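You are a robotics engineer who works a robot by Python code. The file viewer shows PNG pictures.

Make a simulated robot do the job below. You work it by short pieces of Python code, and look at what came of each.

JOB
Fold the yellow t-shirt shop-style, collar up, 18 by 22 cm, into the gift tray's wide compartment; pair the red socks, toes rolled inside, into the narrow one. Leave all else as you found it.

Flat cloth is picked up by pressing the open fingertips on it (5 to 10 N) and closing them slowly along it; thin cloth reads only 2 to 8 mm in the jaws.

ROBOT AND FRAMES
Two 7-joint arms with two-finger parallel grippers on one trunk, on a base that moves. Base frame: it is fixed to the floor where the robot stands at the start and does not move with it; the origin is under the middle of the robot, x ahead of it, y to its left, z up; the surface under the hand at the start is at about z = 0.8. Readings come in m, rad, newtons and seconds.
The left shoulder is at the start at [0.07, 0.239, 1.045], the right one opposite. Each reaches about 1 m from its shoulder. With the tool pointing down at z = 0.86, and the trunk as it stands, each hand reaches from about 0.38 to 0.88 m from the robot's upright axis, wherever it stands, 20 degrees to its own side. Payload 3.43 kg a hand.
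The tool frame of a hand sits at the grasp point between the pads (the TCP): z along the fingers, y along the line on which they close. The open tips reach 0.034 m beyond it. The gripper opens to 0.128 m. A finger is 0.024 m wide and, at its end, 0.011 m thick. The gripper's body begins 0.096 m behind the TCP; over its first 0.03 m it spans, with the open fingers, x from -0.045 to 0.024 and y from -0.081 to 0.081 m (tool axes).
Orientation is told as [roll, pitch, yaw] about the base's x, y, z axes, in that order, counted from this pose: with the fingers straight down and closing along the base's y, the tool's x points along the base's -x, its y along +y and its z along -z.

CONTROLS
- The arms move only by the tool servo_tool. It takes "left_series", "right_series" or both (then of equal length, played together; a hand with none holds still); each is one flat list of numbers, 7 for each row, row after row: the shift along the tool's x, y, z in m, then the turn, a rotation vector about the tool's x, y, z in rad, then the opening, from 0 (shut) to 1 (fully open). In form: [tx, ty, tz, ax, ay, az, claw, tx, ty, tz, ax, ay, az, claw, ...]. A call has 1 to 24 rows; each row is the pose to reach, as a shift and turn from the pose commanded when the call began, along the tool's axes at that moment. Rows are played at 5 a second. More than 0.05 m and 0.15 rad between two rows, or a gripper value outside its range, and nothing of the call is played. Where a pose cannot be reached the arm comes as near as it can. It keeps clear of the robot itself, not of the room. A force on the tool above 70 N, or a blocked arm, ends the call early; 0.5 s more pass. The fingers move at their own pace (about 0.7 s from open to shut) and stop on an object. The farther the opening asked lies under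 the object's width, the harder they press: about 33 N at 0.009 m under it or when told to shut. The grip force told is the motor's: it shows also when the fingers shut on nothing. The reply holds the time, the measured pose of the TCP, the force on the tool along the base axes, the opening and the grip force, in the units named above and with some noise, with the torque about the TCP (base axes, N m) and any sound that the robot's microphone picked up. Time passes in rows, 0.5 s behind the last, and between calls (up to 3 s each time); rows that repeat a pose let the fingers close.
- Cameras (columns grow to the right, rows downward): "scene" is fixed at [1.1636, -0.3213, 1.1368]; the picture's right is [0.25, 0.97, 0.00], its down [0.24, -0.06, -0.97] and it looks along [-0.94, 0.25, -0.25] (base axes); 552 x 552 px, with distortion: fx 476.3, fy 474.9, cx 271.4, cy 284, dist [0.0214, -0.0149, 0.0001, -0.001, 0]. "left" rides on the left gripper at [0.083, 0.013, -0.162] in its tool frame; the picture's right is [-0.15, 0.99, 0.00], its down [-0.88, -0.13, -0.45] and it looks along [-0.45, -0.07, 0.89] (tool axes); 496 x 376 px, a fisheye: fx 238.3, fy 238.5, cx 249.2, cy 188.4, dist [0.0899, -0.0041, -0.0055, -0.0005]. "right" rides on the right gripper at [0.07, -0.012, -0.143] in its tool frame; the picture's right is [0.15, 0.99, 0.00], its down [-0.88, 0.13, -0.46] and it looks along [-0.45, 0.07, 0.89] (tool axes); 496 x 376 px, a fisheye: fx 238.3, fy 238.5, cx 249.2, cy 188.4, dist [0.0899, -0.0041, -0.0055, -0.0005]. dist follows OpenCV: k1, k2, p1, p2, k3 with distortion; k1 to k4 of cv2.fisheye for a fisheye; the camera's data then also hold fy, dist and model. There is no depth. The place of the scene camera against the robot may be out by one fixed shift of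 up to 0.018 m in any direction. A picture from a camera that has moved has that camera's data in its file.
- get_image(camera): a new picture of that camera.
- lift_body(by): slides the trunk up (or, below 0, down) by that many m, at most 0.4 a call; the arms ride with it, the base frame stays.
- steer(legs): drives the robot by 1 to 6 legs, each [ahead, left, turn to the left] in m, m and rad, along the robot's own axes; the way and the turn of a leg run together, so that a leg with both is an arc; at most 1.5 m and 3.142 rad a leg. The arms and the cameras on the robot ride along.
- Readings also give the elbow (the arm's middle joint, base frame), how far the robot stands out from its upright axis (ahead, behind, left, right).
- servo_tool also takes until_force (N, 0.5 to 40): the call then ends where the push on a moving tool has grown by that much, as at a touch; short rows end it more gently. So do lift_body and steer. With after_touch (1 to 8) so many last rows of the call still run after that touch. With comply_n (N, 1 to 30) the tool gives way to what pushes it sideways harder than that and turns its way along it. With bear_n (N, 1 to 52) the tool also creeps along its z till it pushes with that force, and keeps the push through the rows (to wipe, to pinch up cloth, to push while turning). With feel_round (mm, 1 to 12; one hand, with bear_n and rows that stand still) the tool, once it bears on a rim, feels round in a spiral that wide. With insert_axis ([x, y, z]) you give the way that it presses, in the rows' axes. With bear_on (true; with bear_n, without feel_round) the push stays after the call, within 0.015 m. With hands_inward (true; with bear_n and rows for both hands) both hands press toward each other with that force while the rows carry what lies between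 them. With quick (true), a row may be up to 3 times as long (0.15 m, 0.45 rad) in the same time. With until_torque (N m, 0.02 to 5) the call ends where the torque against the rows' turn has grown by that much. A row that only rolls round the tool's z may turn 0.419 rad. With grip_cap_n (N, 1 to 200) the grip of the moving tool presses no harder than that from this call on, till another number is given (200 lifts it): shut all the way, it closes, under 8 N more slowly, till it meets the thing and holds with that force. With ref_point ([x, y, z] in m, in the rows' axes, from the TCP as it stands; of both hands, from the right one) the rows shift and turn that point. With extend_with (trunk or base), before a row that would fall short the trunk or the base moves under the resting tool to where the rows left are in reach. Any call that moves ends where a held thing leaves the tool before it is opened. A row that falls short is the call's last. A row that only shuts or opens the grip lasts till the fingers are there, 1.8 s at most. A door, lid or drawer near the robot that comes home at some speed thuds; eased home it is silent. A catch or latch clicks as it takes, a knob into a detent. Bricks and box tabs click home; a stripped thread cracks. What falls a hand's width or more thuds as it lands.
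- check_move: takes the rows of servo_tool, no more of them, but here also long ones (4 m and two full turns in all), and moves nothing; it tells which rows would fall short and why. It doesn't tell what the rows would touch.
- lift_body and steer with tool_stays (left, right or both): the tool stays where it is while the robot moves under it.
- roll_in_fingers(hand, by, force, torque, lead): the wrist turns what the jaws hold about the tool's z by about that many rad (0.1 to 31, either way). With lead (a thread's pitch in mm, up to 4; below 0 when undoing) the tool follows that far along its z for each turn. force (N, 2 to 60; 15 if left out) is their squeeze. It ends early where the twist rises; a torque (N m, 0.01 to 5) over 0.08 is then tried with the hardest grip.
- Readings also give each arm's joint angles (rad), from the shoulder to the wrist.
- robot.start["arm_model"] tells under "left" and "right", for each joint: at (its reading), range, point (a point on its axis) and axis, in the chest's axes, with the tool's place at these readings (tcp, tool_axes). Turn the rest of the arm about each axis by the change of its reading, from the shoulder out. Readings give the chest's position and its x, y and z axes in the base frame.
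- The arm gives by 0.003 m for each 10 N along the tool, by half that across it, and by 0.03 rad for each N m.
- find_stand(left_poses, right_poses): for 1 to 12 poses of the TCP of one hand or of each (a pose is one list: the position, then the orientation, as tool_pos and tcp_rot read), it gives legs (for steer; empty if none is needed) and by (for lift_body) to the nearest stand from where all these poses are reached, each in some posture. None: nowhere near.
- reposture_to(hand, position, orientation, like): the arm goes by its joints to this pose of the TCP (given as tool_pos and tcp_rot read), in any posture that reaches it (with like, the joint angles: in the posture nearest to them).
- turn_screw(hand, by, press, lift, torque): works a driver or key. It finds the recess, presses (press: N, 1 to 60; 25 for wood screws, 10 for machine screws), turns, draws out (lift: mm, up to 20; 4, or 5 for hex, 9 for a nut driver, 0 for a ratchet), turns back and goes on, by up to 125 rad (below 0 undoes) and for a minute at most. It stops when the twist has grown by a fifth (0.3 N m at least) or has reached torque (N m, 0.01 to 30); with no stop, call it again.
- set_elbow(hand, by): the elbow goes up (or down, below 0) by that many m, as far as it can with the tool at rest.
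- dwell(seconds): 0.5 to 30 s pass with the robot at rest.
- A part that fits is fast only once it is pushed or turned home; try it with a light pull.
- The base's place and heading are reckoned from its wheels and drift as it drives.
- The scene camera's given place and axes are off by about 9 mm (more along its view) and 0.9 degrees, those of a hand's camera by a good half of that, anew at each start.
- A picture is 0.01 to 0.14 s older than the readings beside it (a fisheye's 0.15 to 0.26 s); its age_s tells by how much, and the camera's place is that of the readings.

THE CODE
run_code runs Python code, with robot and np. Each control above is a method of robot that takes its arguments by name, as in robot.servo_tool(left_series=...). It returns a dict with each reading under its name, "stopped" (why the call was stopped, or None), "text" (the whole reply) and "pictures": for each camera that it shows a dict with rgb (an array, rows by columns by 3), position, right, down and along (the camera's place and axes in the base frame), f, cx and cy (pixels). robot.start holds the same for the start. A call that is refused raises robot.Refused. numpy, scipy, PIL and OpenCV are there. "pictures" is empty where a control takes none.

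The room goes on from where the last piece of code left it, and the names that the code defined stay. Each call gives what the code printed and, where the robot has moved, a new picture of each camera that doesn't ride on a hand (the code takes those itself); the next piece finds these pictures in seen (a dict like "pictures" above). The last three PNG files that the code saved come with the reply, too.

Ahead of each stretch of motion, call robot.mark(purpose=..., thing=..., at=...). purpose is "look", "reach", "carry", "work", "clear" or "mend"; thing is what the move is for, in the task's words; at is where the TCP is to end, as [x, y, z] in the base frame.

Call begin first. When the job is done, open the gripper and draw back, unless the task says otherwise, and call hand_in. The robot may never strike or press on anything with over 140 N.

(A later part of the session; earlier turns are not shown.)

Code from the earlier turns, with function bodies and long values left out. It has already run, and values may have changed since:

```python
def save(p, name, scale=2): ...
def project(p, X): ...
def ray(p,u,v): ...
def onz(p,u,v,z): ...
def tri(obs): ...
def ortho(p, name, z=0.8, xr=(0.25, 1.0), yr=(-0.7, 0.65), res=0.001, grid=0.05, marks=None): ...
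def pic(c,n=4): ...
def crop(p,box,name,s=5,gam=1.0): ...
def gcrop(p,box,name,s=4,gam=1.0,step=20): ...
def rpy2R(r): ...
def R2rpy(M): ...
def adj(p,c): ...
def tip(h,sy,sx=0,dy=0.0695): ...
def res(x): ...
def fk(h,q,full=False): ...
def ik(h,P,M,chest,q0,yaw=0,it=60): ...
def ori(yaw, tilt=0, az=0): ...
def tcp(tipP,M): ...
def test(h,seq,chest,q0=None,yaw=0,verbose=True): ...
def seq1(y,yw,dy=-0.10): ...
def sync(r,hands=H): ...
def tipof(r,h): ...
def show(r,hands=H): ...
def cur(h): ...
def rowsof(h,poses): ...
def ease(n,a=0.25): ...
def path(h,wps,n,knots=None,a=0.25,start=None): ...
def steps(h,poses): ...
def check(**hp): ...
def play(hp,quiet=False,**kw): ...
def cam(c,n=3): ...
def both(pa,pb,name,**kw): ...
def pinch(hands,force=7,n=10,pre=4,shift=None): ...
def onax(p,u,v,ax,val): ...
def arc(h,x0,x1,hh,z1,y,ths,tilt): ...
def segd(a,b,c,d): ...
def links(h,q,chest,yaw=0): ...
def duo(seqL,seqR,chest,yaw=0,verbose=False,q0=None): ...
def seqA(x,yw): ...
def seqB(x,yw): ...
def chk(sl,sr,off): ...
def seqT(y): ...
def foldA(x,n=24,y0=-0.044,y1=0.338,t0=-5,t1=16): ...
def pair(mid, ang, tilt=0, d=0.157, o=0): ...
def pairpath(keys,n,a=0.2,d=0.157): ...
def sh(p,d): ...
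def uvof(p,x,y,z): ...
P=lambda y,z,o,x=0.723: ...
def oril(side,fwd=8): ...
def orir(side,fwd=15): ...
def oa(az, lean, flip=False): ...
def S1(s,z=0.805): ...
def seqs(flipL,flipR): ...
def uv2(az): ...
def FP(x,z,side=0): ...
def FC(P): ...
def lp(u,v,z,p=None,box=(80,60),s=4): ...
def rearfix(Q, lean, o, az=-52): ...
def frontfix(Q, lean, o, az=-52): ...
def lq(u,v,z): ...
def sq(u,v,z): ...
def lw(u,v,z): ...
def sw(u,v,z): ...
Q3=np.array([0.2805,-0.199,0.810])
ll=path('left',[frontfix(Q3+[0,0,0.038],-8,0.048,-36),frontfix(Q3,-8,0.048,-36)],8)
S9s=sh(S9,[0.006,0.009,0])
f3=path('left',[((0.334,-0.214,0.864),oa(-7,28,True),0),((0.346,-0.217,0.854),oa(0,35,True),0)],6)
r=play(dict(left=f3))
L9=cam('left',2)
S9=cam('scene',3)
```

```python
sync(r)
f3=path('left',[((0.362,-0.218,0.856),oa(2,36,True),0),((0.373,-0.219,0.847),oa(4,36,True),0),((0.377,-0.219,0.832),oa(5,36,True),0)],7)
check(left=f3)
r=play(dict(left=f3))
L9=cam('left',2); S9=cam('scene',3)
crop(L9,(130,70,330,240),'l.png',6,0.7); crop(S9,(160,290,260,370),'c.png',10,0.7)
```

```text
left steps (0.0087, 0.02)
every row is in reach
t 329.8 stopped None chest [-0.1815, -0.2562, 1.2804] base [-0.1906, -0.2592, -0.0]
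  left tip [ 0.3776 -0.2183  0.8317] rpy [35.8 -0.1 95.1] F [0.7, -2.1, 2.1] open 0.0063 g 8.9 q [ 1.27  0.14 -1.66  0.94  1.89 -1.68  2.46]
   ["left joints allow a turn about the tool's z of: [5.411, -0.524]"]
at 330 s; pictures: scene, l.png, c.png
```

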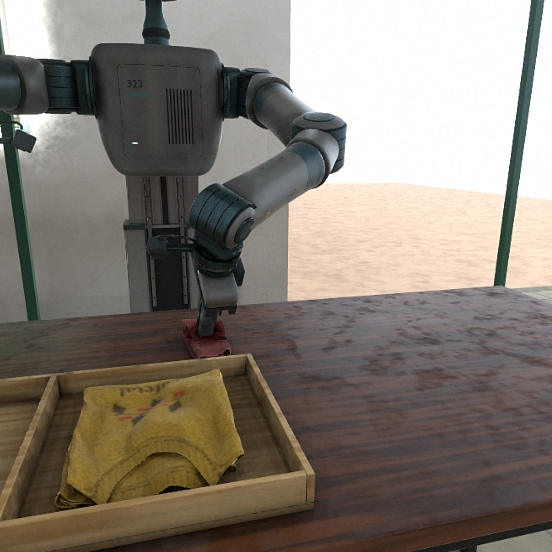

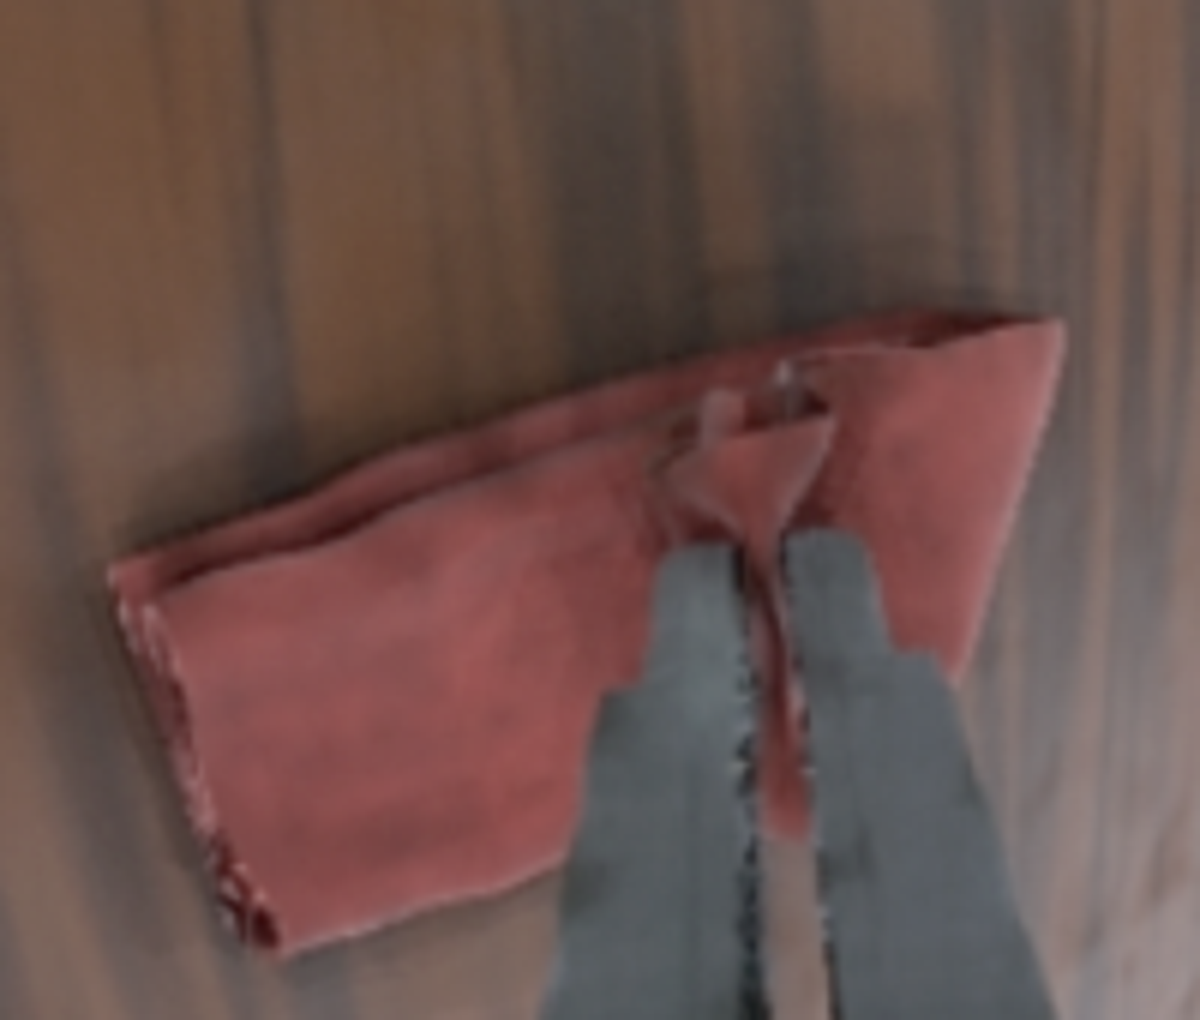

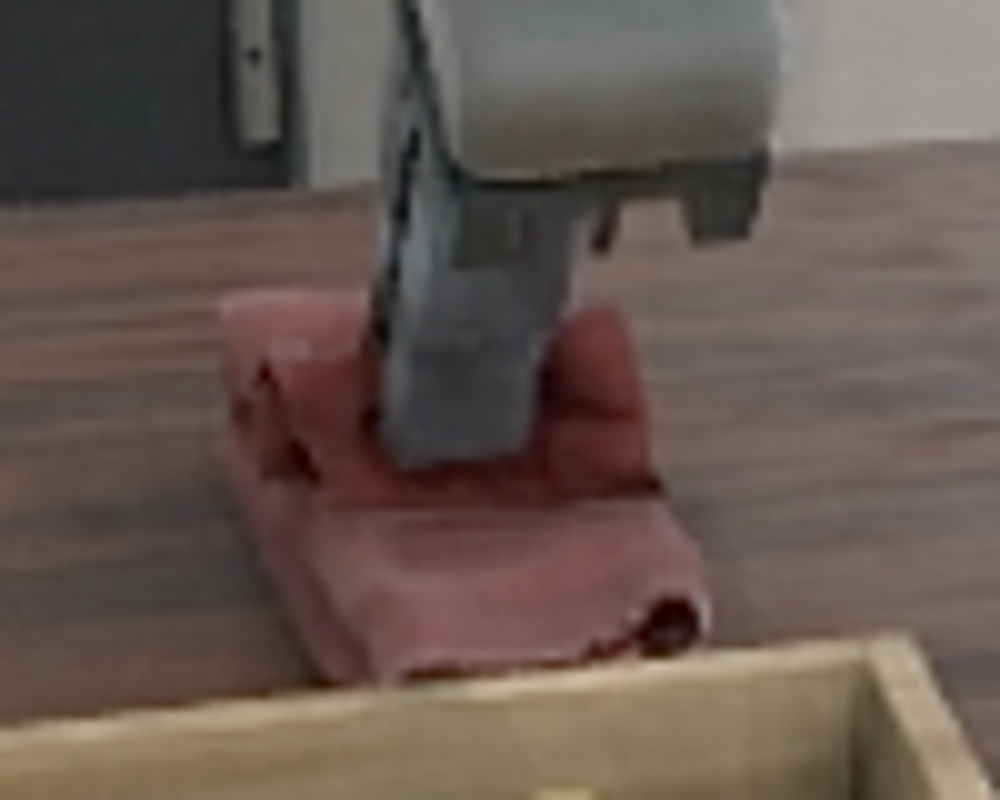

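```python
sync(r)
T,M,o=cur('left'); n2=uv2(5); y=M[:,1]*np.sign(M[:,1]@n2); Qf=T+y*0.003; zt=M[:,2]
ll=[frontfix(Qf-zt*0.001*i-n2*0.001*i,36,0.006+0.004*i,5) for i in (1,2,3)]
e=ll[-1]
ll+=path('left',[(e[0]-zt*0.013+n2*0.003,oa(5,29,True),0.018),(T+n2*0.030+[0,0,0.014],oa(3,16,True),0.016),(T+n2*0.036+[0,0.004,0.042],oa(-2,8,True),0.02)],8,start=e,a=0.15)
e=ll[-1]
ll+=path('left',[((0.41,-0.14,0.92),oa(-15,3,True),0.03),((0.38,0.06,0.95),oa(-50,0,True),0.04)],13,start=e,a=0.15)
sync(r,['right']); c0=cur('right')
rr=[c0]*12+path('right',[((0.345,-0.235,0.915),oa(-2,-8),0.055)],12)
robot.mark(purpose='reach',thing='red socks',at=[0.33,-0.221,0.84])
hp=dict(left=ll,right=rr); check(**hp)
print([round(float(np.linalg.norm(a[0]-b[0])),2) for a,b in zip(ll,rr)])
assert steps('left',ll)[0]<0.05 and steps('right',rr)[0]<0.05
r=play(hp)
R9=cam('right',3); S9=cam('scene',3)
crop(R9,(130,40,350,240),'r.png',5,0.9); crop(S9,(160,290,260,370),'c.png',10,0.7)
ortho(R9,'o.png',z=0.82,xr=(0.26,0.54),yr=(-0.32,-0.12),res=0.0003,grid=0.02)
```

```text
left steps (0.0264, 0.075)
right steps (0.0336, 0.015)
every row is in reach
[0.35, 0.35, 0.35, 0.34, 0.34, 0.34, 0.34, 0.34, 0.34, 0.34, 0.33, 0.34, 0.35, 0.34, 0.33, 0.33, 0.32, 0.31, 0.3, 0.3, 0.29, 0.29, 0.3, 0.3]
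t 336.1 stopped None chest [-0.1824, -0.2534, 1.2798] base [-0.1906, -0.2592, -0.0]
  left tip [0.381  0.0595 0.9504] rpy [ 0.   0.3 40. ] F [0.4, -0.6, 0.8] open 0.0397 g 0.0 q [ 1.58  0.94 -1.74  1.9   1.52 -1.41  1.66]
  right tip [ 0.3442 -0.2354  0.9144] rpy [  8.   -0.4 -91.7] F [2.8, -1.1, 3.8] open 0.0543 g 0.0 q [ 1.4   0.26 -1.64  1.9  -1.9   1.54  0.12]
   ["left joints allow a turn about the tool's z of: [4.538, -1.222]", "right joints allow a turn about the tool's z of: [3.142, -3.142]"]
at 336 s; pictures: scene, r.png, c.png, o.png
```

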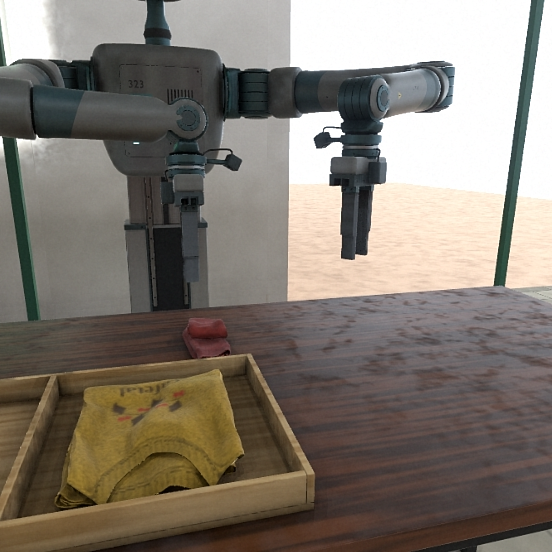

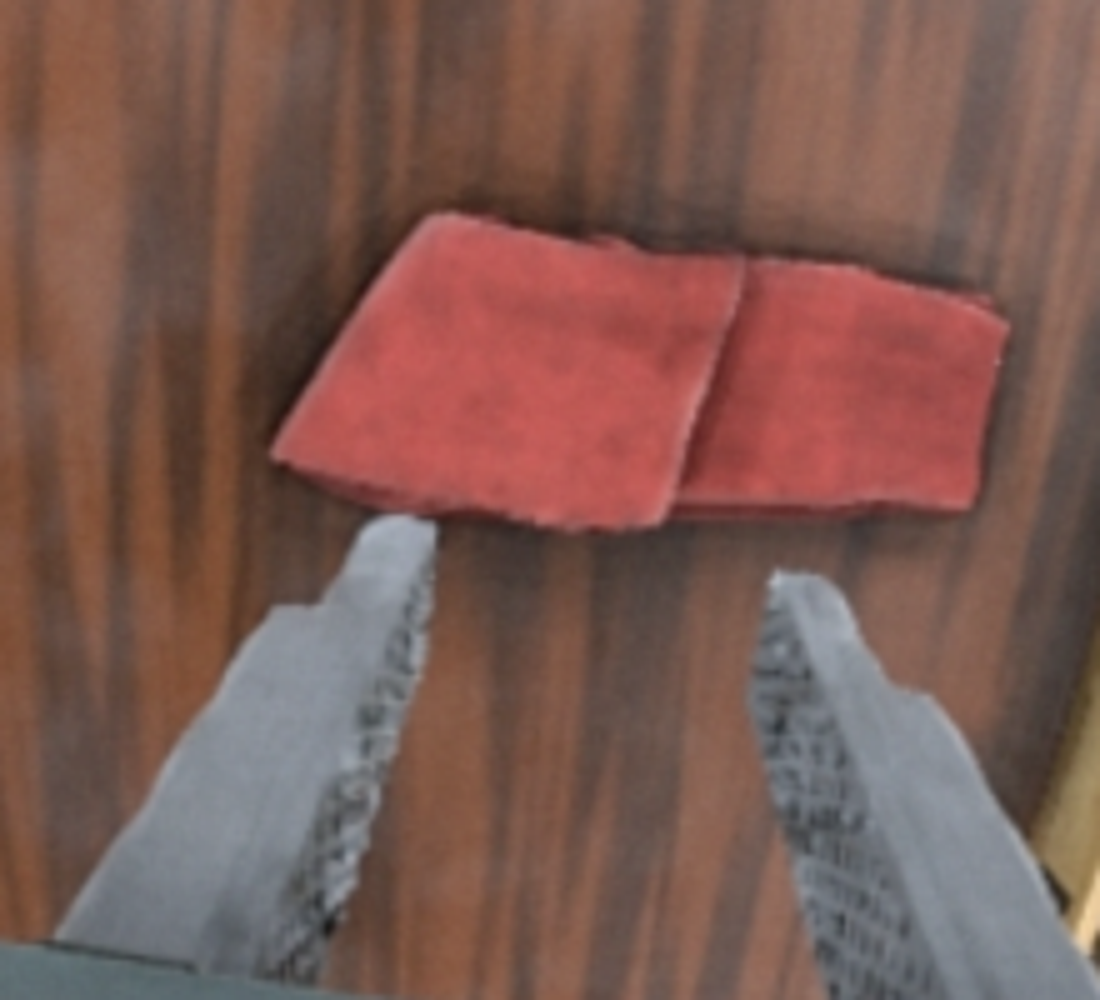

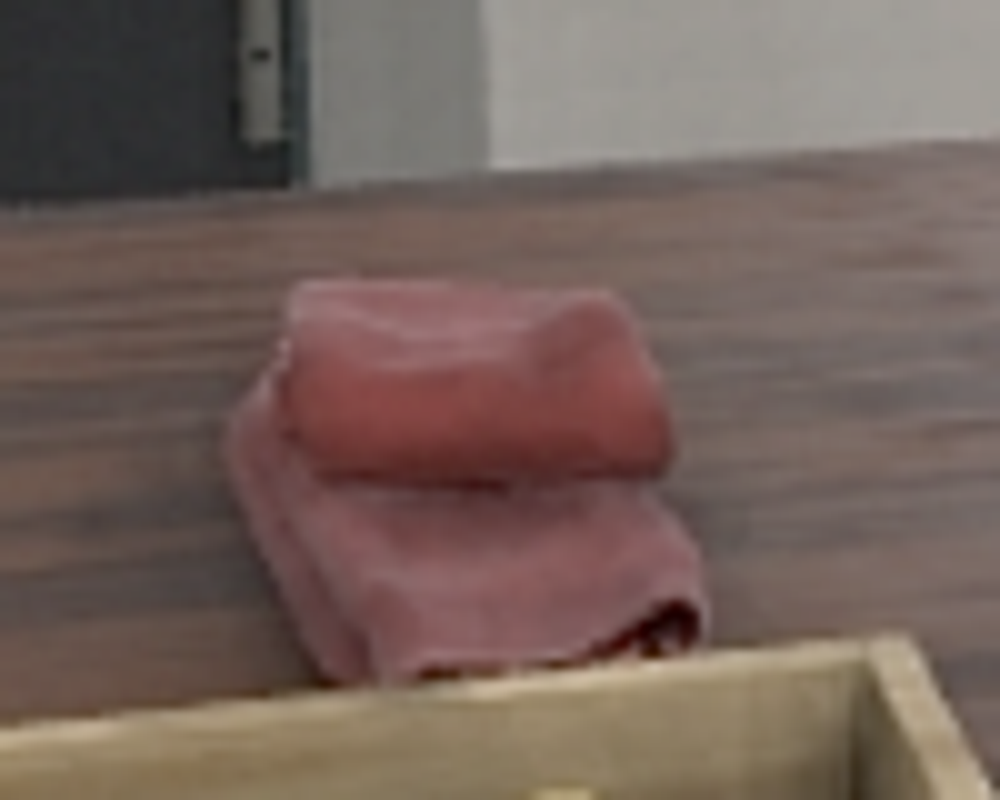

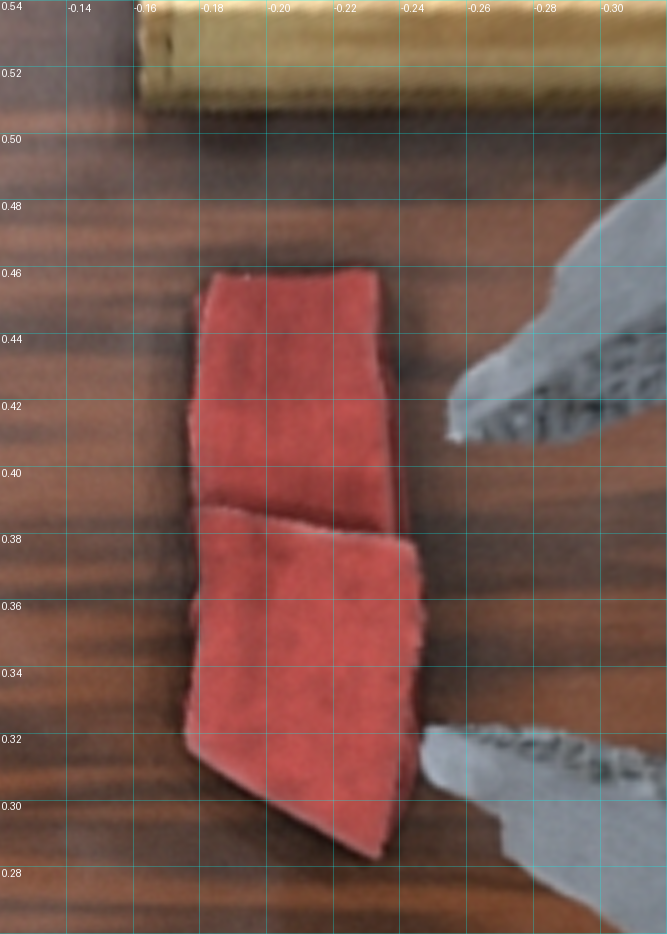

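```python
sync(r)
def ff(Q,lean,o,az):
    M=oa(az,lean); y=M[:,1]*np.sign(M[:,1]@uv2(az)); return (np.array(Q)-y*o/2,M,o)
Q4=np.array([0.344,-0.2125,0.8135])
robot.mark(purpose='reach',thing='red socks',at=np.round(tcp(*ff(Q4,-8,0.068,-9)[:2]),3).tolist())
rr=path('right',[ff(Q4+[0,0,0.045],-8,0.068,-9),ff(Q4,-8,0.068,-9)],9)
check(right=rr)
r=play(dict(right=rr))
R9=cam('right',2); S9=cam('scene',3)
crop(R9,(130,60,370,240),'r.png',5,0.9); crop(S9,(160,290,260,370),'c.png',10,0.7)
```

```text
right steps (0.0177, 0.028)
every row is in reach
t 338.5 stopped None chest [-0.1826, -0.253, 1.2798] base [-0.1906, -0.2592, -0.0]
  right tip [ 0.3104 -0.2061  0.8094] rpy [  8.    0.  -98.9] F [2.2, -0.7, 5.1] open 0.0682 g 0.2 q [ 1.23  0.18 -1.74  1.83 -2.09  1.48  0.31]
   ["right joints allow a turn about the tool's z of: [3.142, -3.491]"]
at 339 s; pictures: scene, r.png, c.png
```

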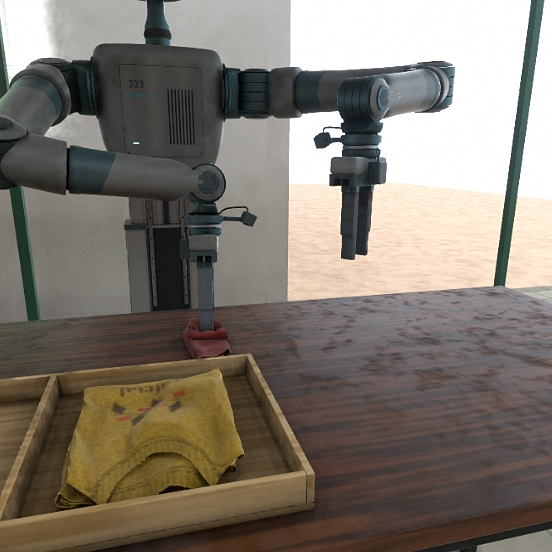

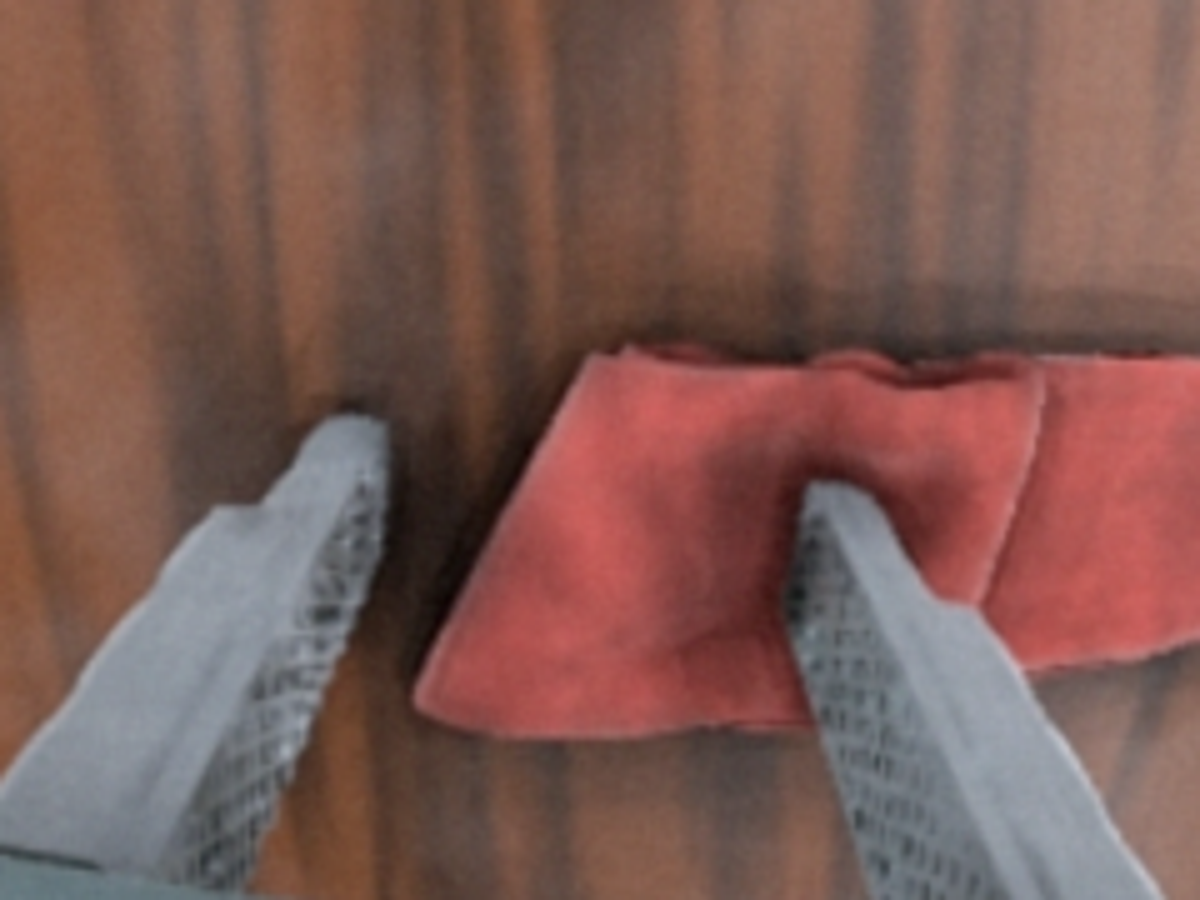

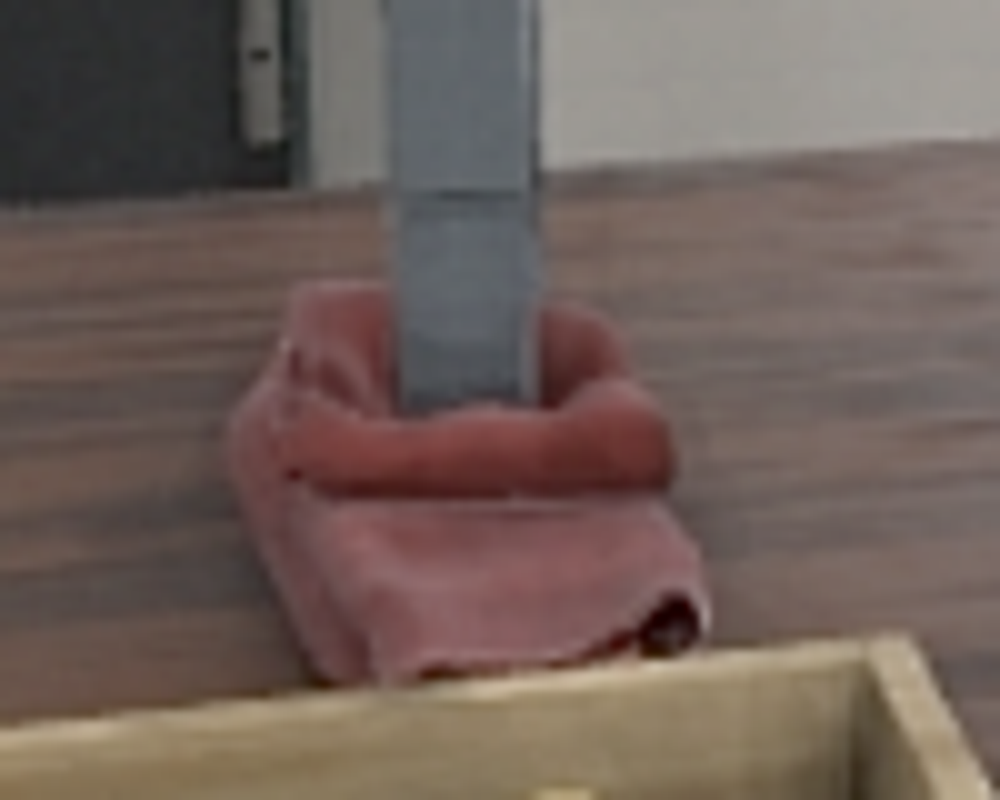

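```python
robot.mark(purpose='work',thing='red socks',at=[0.355,-0.213,0.885])
T,M,o=cur('right'); y=M[:,1]*np.sign(M[:,1]@uv2(-9)); Q=T+y*o/2
rr=[ff(Q,-8,0.068,-9)]
for i in range(15):
    oo=0.068*(1-(i+1)/15); le=-8-8*min(1,(0.068-oo)/0.056)
    p=ff(Q-uv2(-9)*0.002*(i+1)/15,le,max(oo,0.012),-9); rr.append((p[0],p[1],oo))
rr+=[rr[-1]]*2
r=play(dict(right=rr),bear_n=9)
R8=cam('right',2)
T,M,o=cur('right')
f4=path('right',[(T+[0.004,0,0.024],oa(-7,-8),0),(T+[0.016,0,0.044],oa(-4,0),0)],6)
check(right=f4)
if r['right_opening']>0.005: r=play(dict(right=f4))
R9=cam('right',2); S9=cam('scene',3)
crop(R8,(150,70,350,230),'r0.png',5,0.9);crop(R9,(150,70,350,230),'r.png',6,0.9); crop(S9,(160,280,260,370),'c.png',10,0.7)
```

```text
t 342.3 stopped None chest [-0.1832, -0.2532, 1.2798] base [-0.1906, -0.2592, -0.0]
  right tip [ 0.3365 -0.2107  0.8077] rpy [ 15.9   0.2 -99.1] F [0.9, -1.5, 9.3] open 0.0087 g 29.8 q [ 1.24  0.17 -1.78  1.84 -2.23  1.5   0.36]
   ["right joints allow a turn about the tool's z of: [3.316, -3.84]"]
right steps (0.0109, 0.059)
every row is in reach
t 344.4 stopped None chest [-0.1823, -0.253, 1.2798] base [-0.1906, -0.2592, -0.0]
  right tip [ 0.353  -0.2101  0.8505] rpy [  0.    0.2 -93.9] F [3.3, -0.9, 3.7] open 0.0084 g 27.6 q [ 1.3   0.2  -1.65  1.67 -1.85  1.47  0.  ]
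   ["right joints allow a turn about the tool's z of: [3.316, -2.967]"]
at 344 s; pictures: scene, r0.png, r.png, c.png
```

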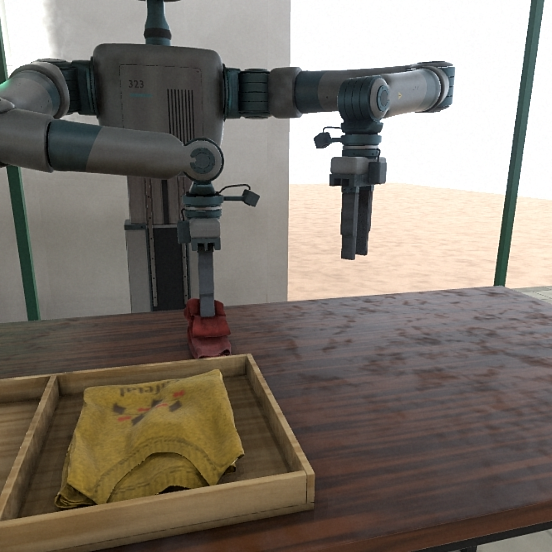

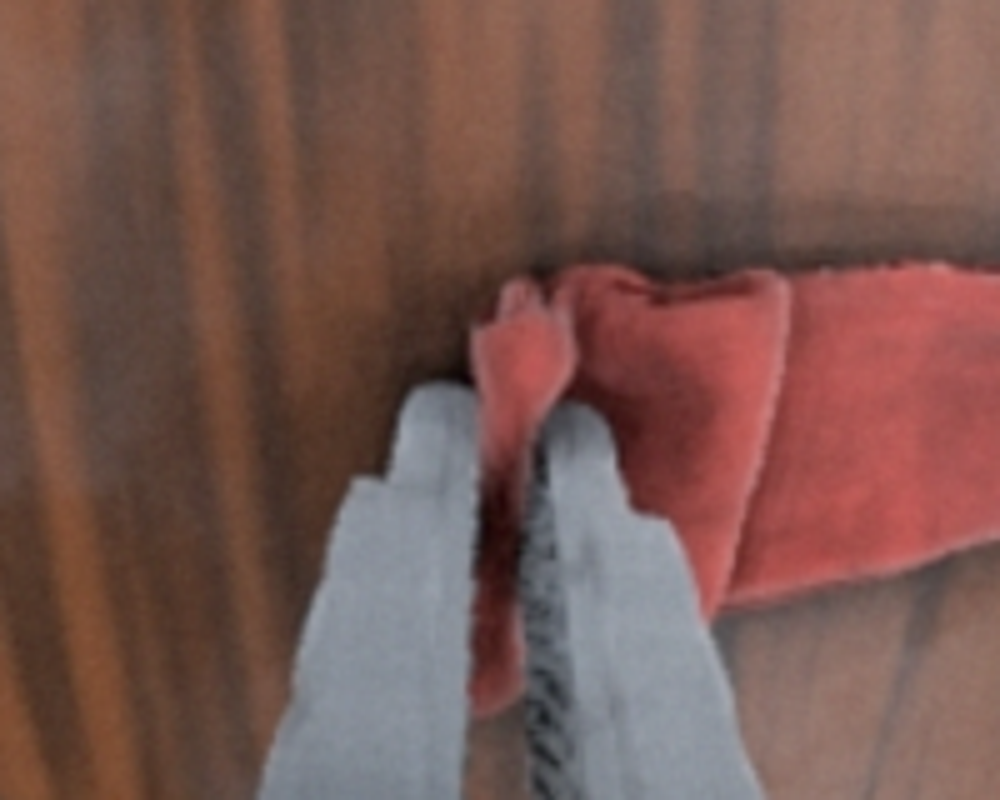

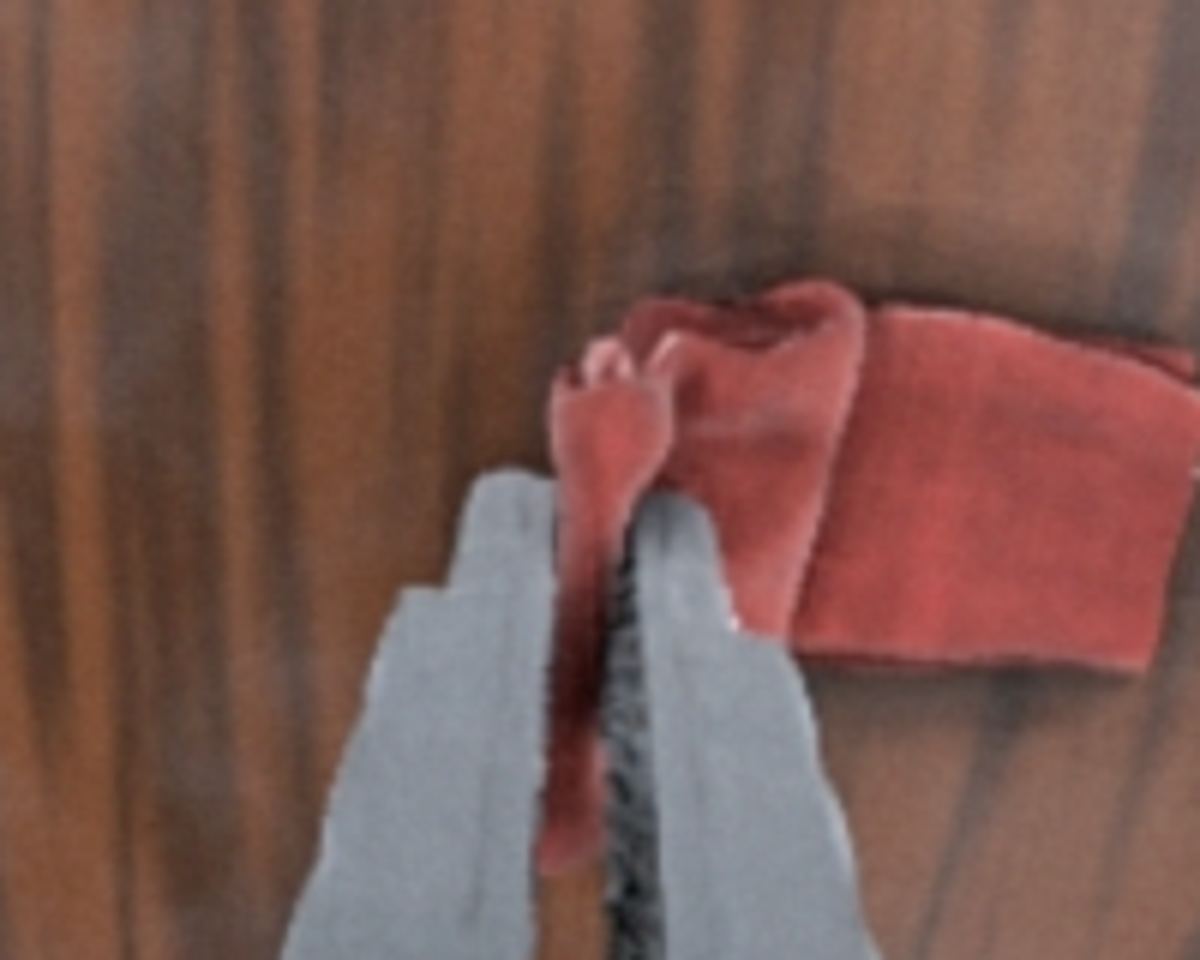

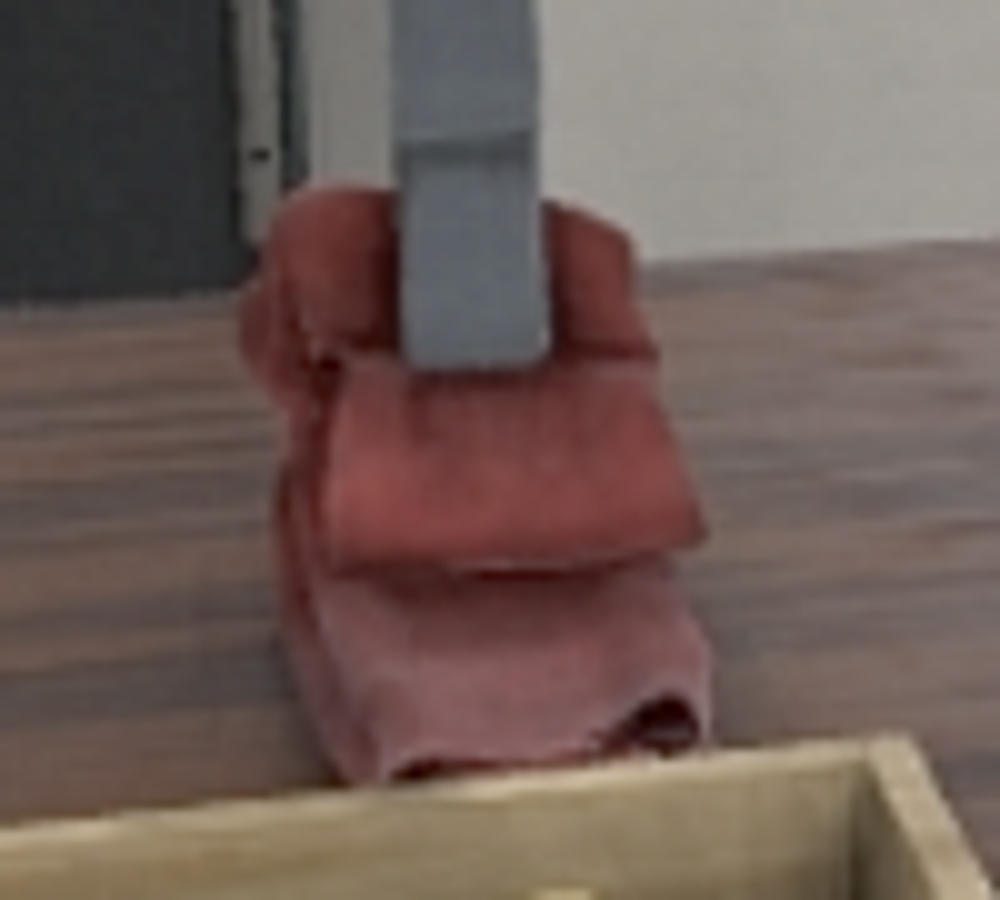

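```python
sync(r)
robot.mark(purpose='carry',thing='red socks',at=np.round(tcp((0.635,-0.526,0.836),oa(-180,38)),3).tolist())
w=[((0.385,-0.222,0.925),ori(-108,0,0),0),((0.425,-0.30,0.99),ori(-150,3,0),0),((0.50,-0.45,1.0),ori(-210,8,0),0),((0.575,-0.520,0.985),ori(-258,13,0),0),((0.600,-0.526,0.955),ori(-270,14,0),0)]
rr=path('right',w,28,a=0.16)
check(right=rr)
e=rr[-1]
lay=path('right',[((0.630,-0.526,0.922),ori(-270,16,0),0),((0.688,-0.526,0.886),ori(-270,20,0),0),((0.664,-0.526,0.868),ori(-270,32,0),0),((0.635,-0.526,0.838),ori(-270,38,0),0)],16,start=e)
check(right=rr+lay)
```

```text
right steps (0.0282, 0.126)
every row is in reach
right steps (0.0282, 0.126)
every row is in reach
at 344 s; pictures: scene
```

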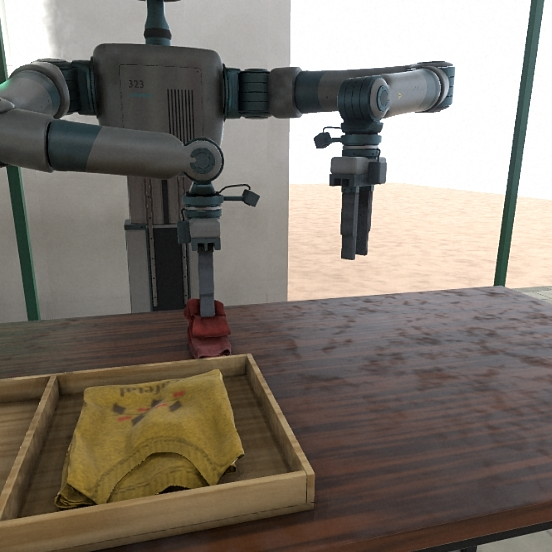

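```python
r=play(dict(right=rr))
R9=cam('right',2); S9=cam('scene',3)
save(R9,'r.png',2); save(S9,'s.png',2)
```

```text
t 351.9 stopped None chest [-0.1821, -0.2545, 1.2802] base [-0.1906, -0.2592, -0.0]
  right tip [ 0.5993 -0.5277  0.9558] rpy [-14.1   0.3  90. ] F [3.1, -0.3, 3.4] open 0.008 g 26.3 q [ 1.34  0.61 -1.31  1.31 -1.95  1.45  2.25]
   ["right joints allow a turn about the tool's z of: [1.222, -5.236]"]
at 352 s; pictures: scene, r.png, s.png
```

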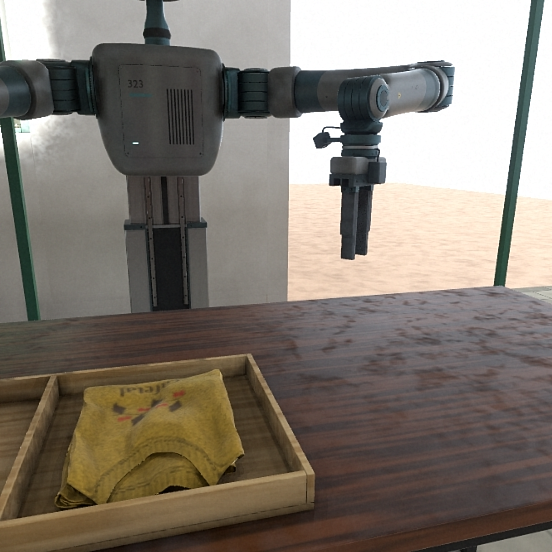

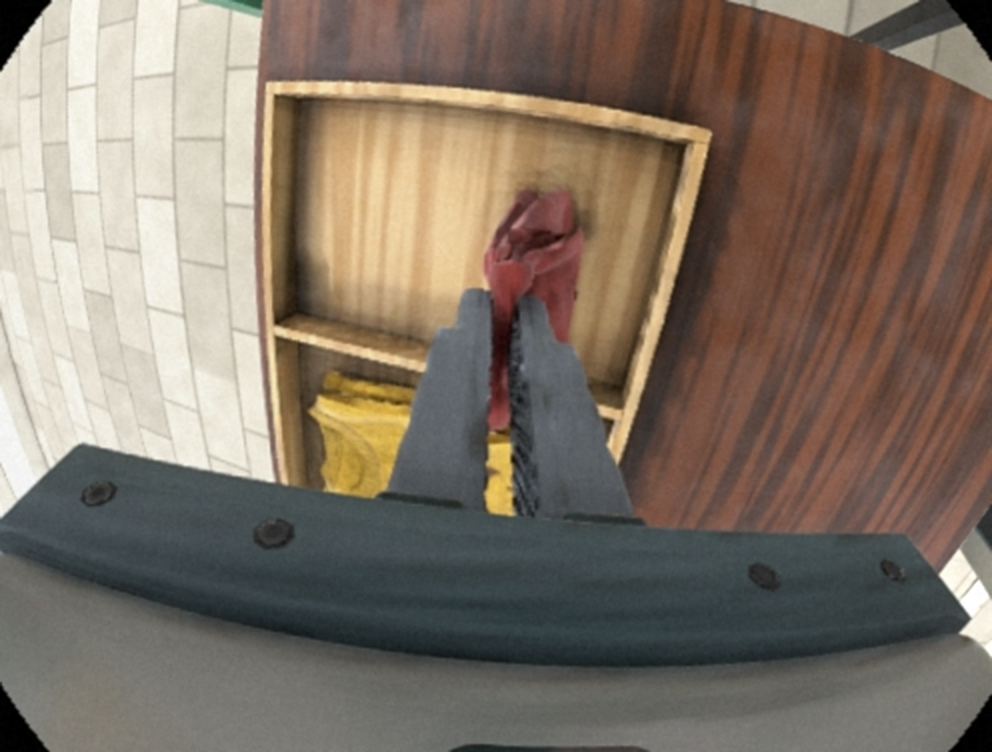

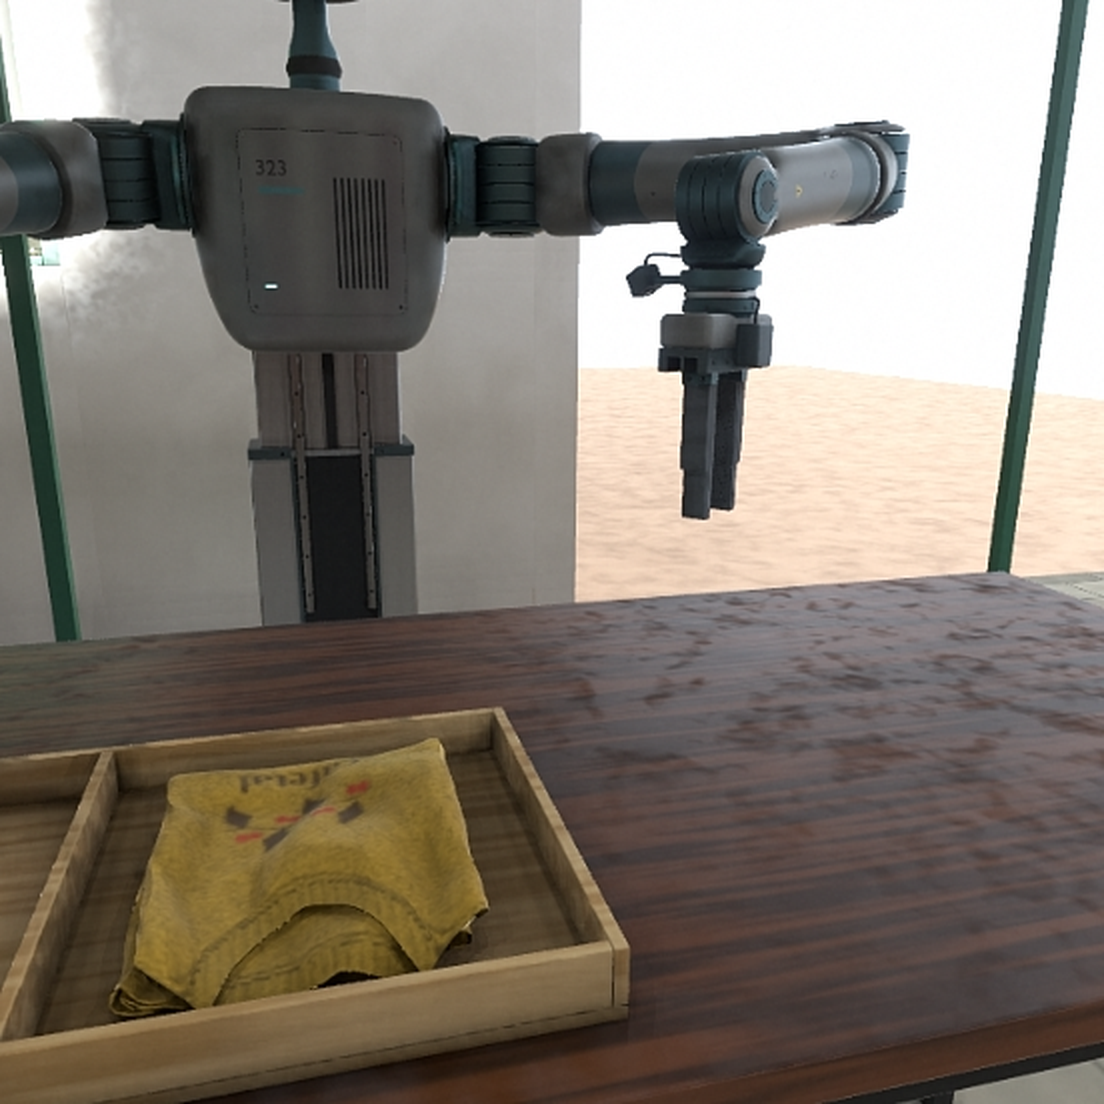

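```python
R9=cam('right',4); L9=cam('left',3)
crop(R9,(210,70,320,200),'r.png',8,0.8); save(L9,'l.png',2)
for z in (0.808,0.82,0.83,0.84): print(z,np.round(onz(R9,570/2,192/2,z),3),np.round(onz(R9,525/2,192/2,z),3))
print(project(L9,np.array([[0.6,-0.526,0.9],[0.65,-0.526,0.83]])))
```

```text
0.808 [ 0.593 -0.575  0.808] [ 0.622 -0.569  0.808]
0.82 [ 0.592 -0.575  0.82 ] [ 0.62 -0.57  0.82]
0.83 [ 0.591 -0.576  0.83 ] [ 0.618 -0.571  0.83 ]
0.84 [ 0.59  -0.577  0.84 ] [ 0.616 -0.572  0.84 ]
[[-72.261  110.4329]
 [-45.7827 123.0553]]
at 352 s; pictures: r.png, l.png
```

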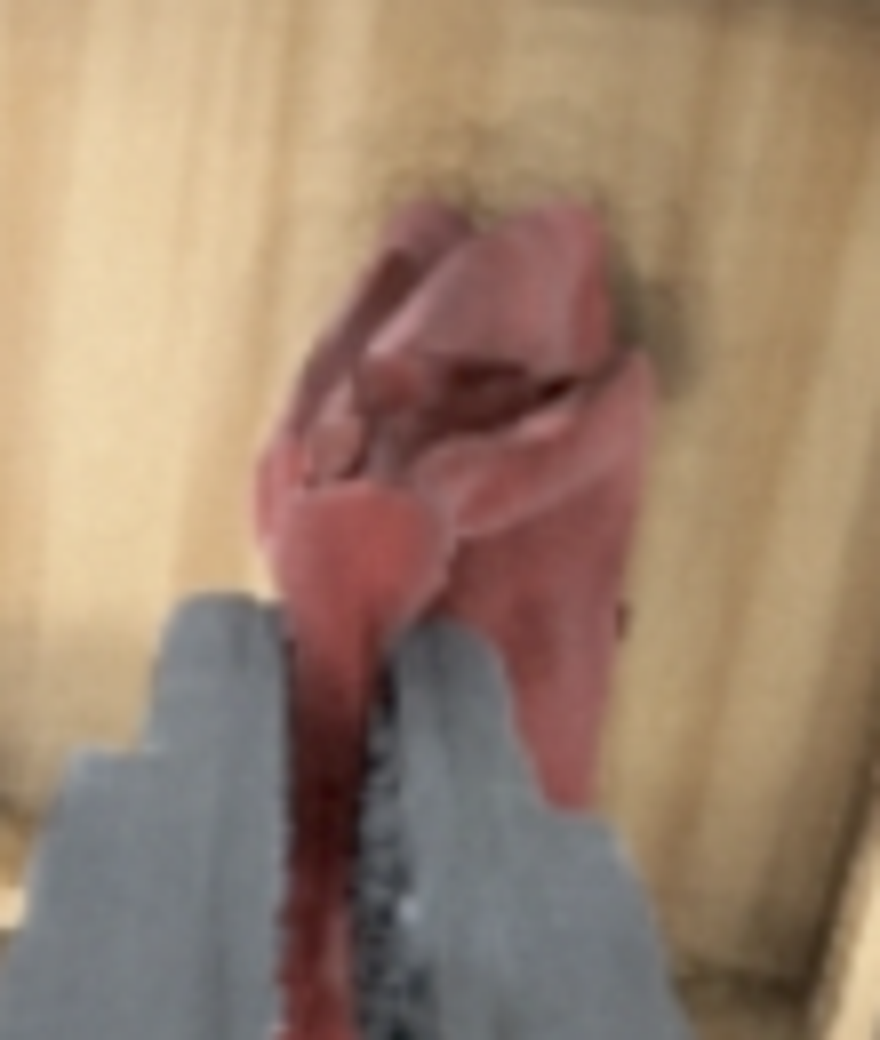

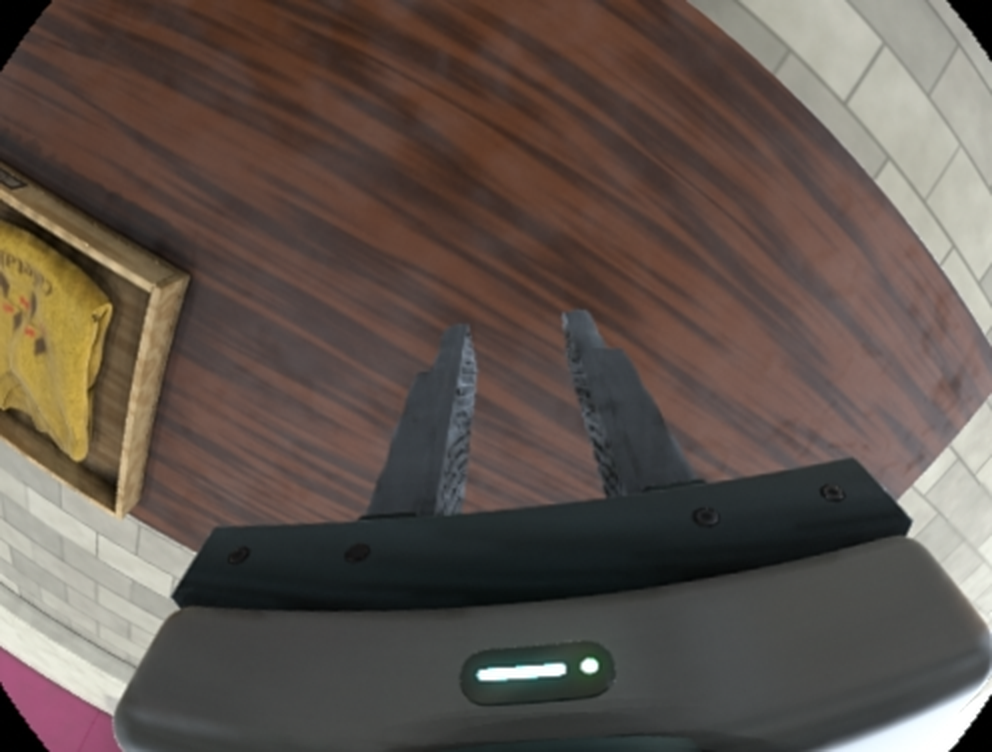

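```python
sync(r)
lay=path('right',[((0.622,-0.524,0.928),ori(-270,16,0),0),((0.660,-0.522,0.902),ori(-270,19,0),0),((0.694,-0.520,0.886),ori(-270,22,0),0)],10)
check(right=lay)
r=play(dict(right=lay))
R9=cam('right',3); S9=cam('scene',3)
crop(R9,(170,50,370,230),'r.png',6,0.9); crop(S9,(0,300,120,480),'c.png',5,0.7)
```

```text
right steps (0.0145, 0.02)
every row is in reach
t 354.5 stopped None chest [-0.1817, -0.254, 1.2802] base [-0.1906, -0.2592, -0.0]
  right tip [ 0.6941 -0.5187  0.886 ] rpy [-21.8  -0.1  89.6] F [2.1, -0.6, 3.2] open 0.0078 g 26.1 q [ 1.28  0.42 -1.31  0.89 -2.05  1.16  2.07]
   ["right joints allow a turn about the tool's z of: [1.047, -5.061]"]
at 355 s; pictures: scene, r.png, c.png
```

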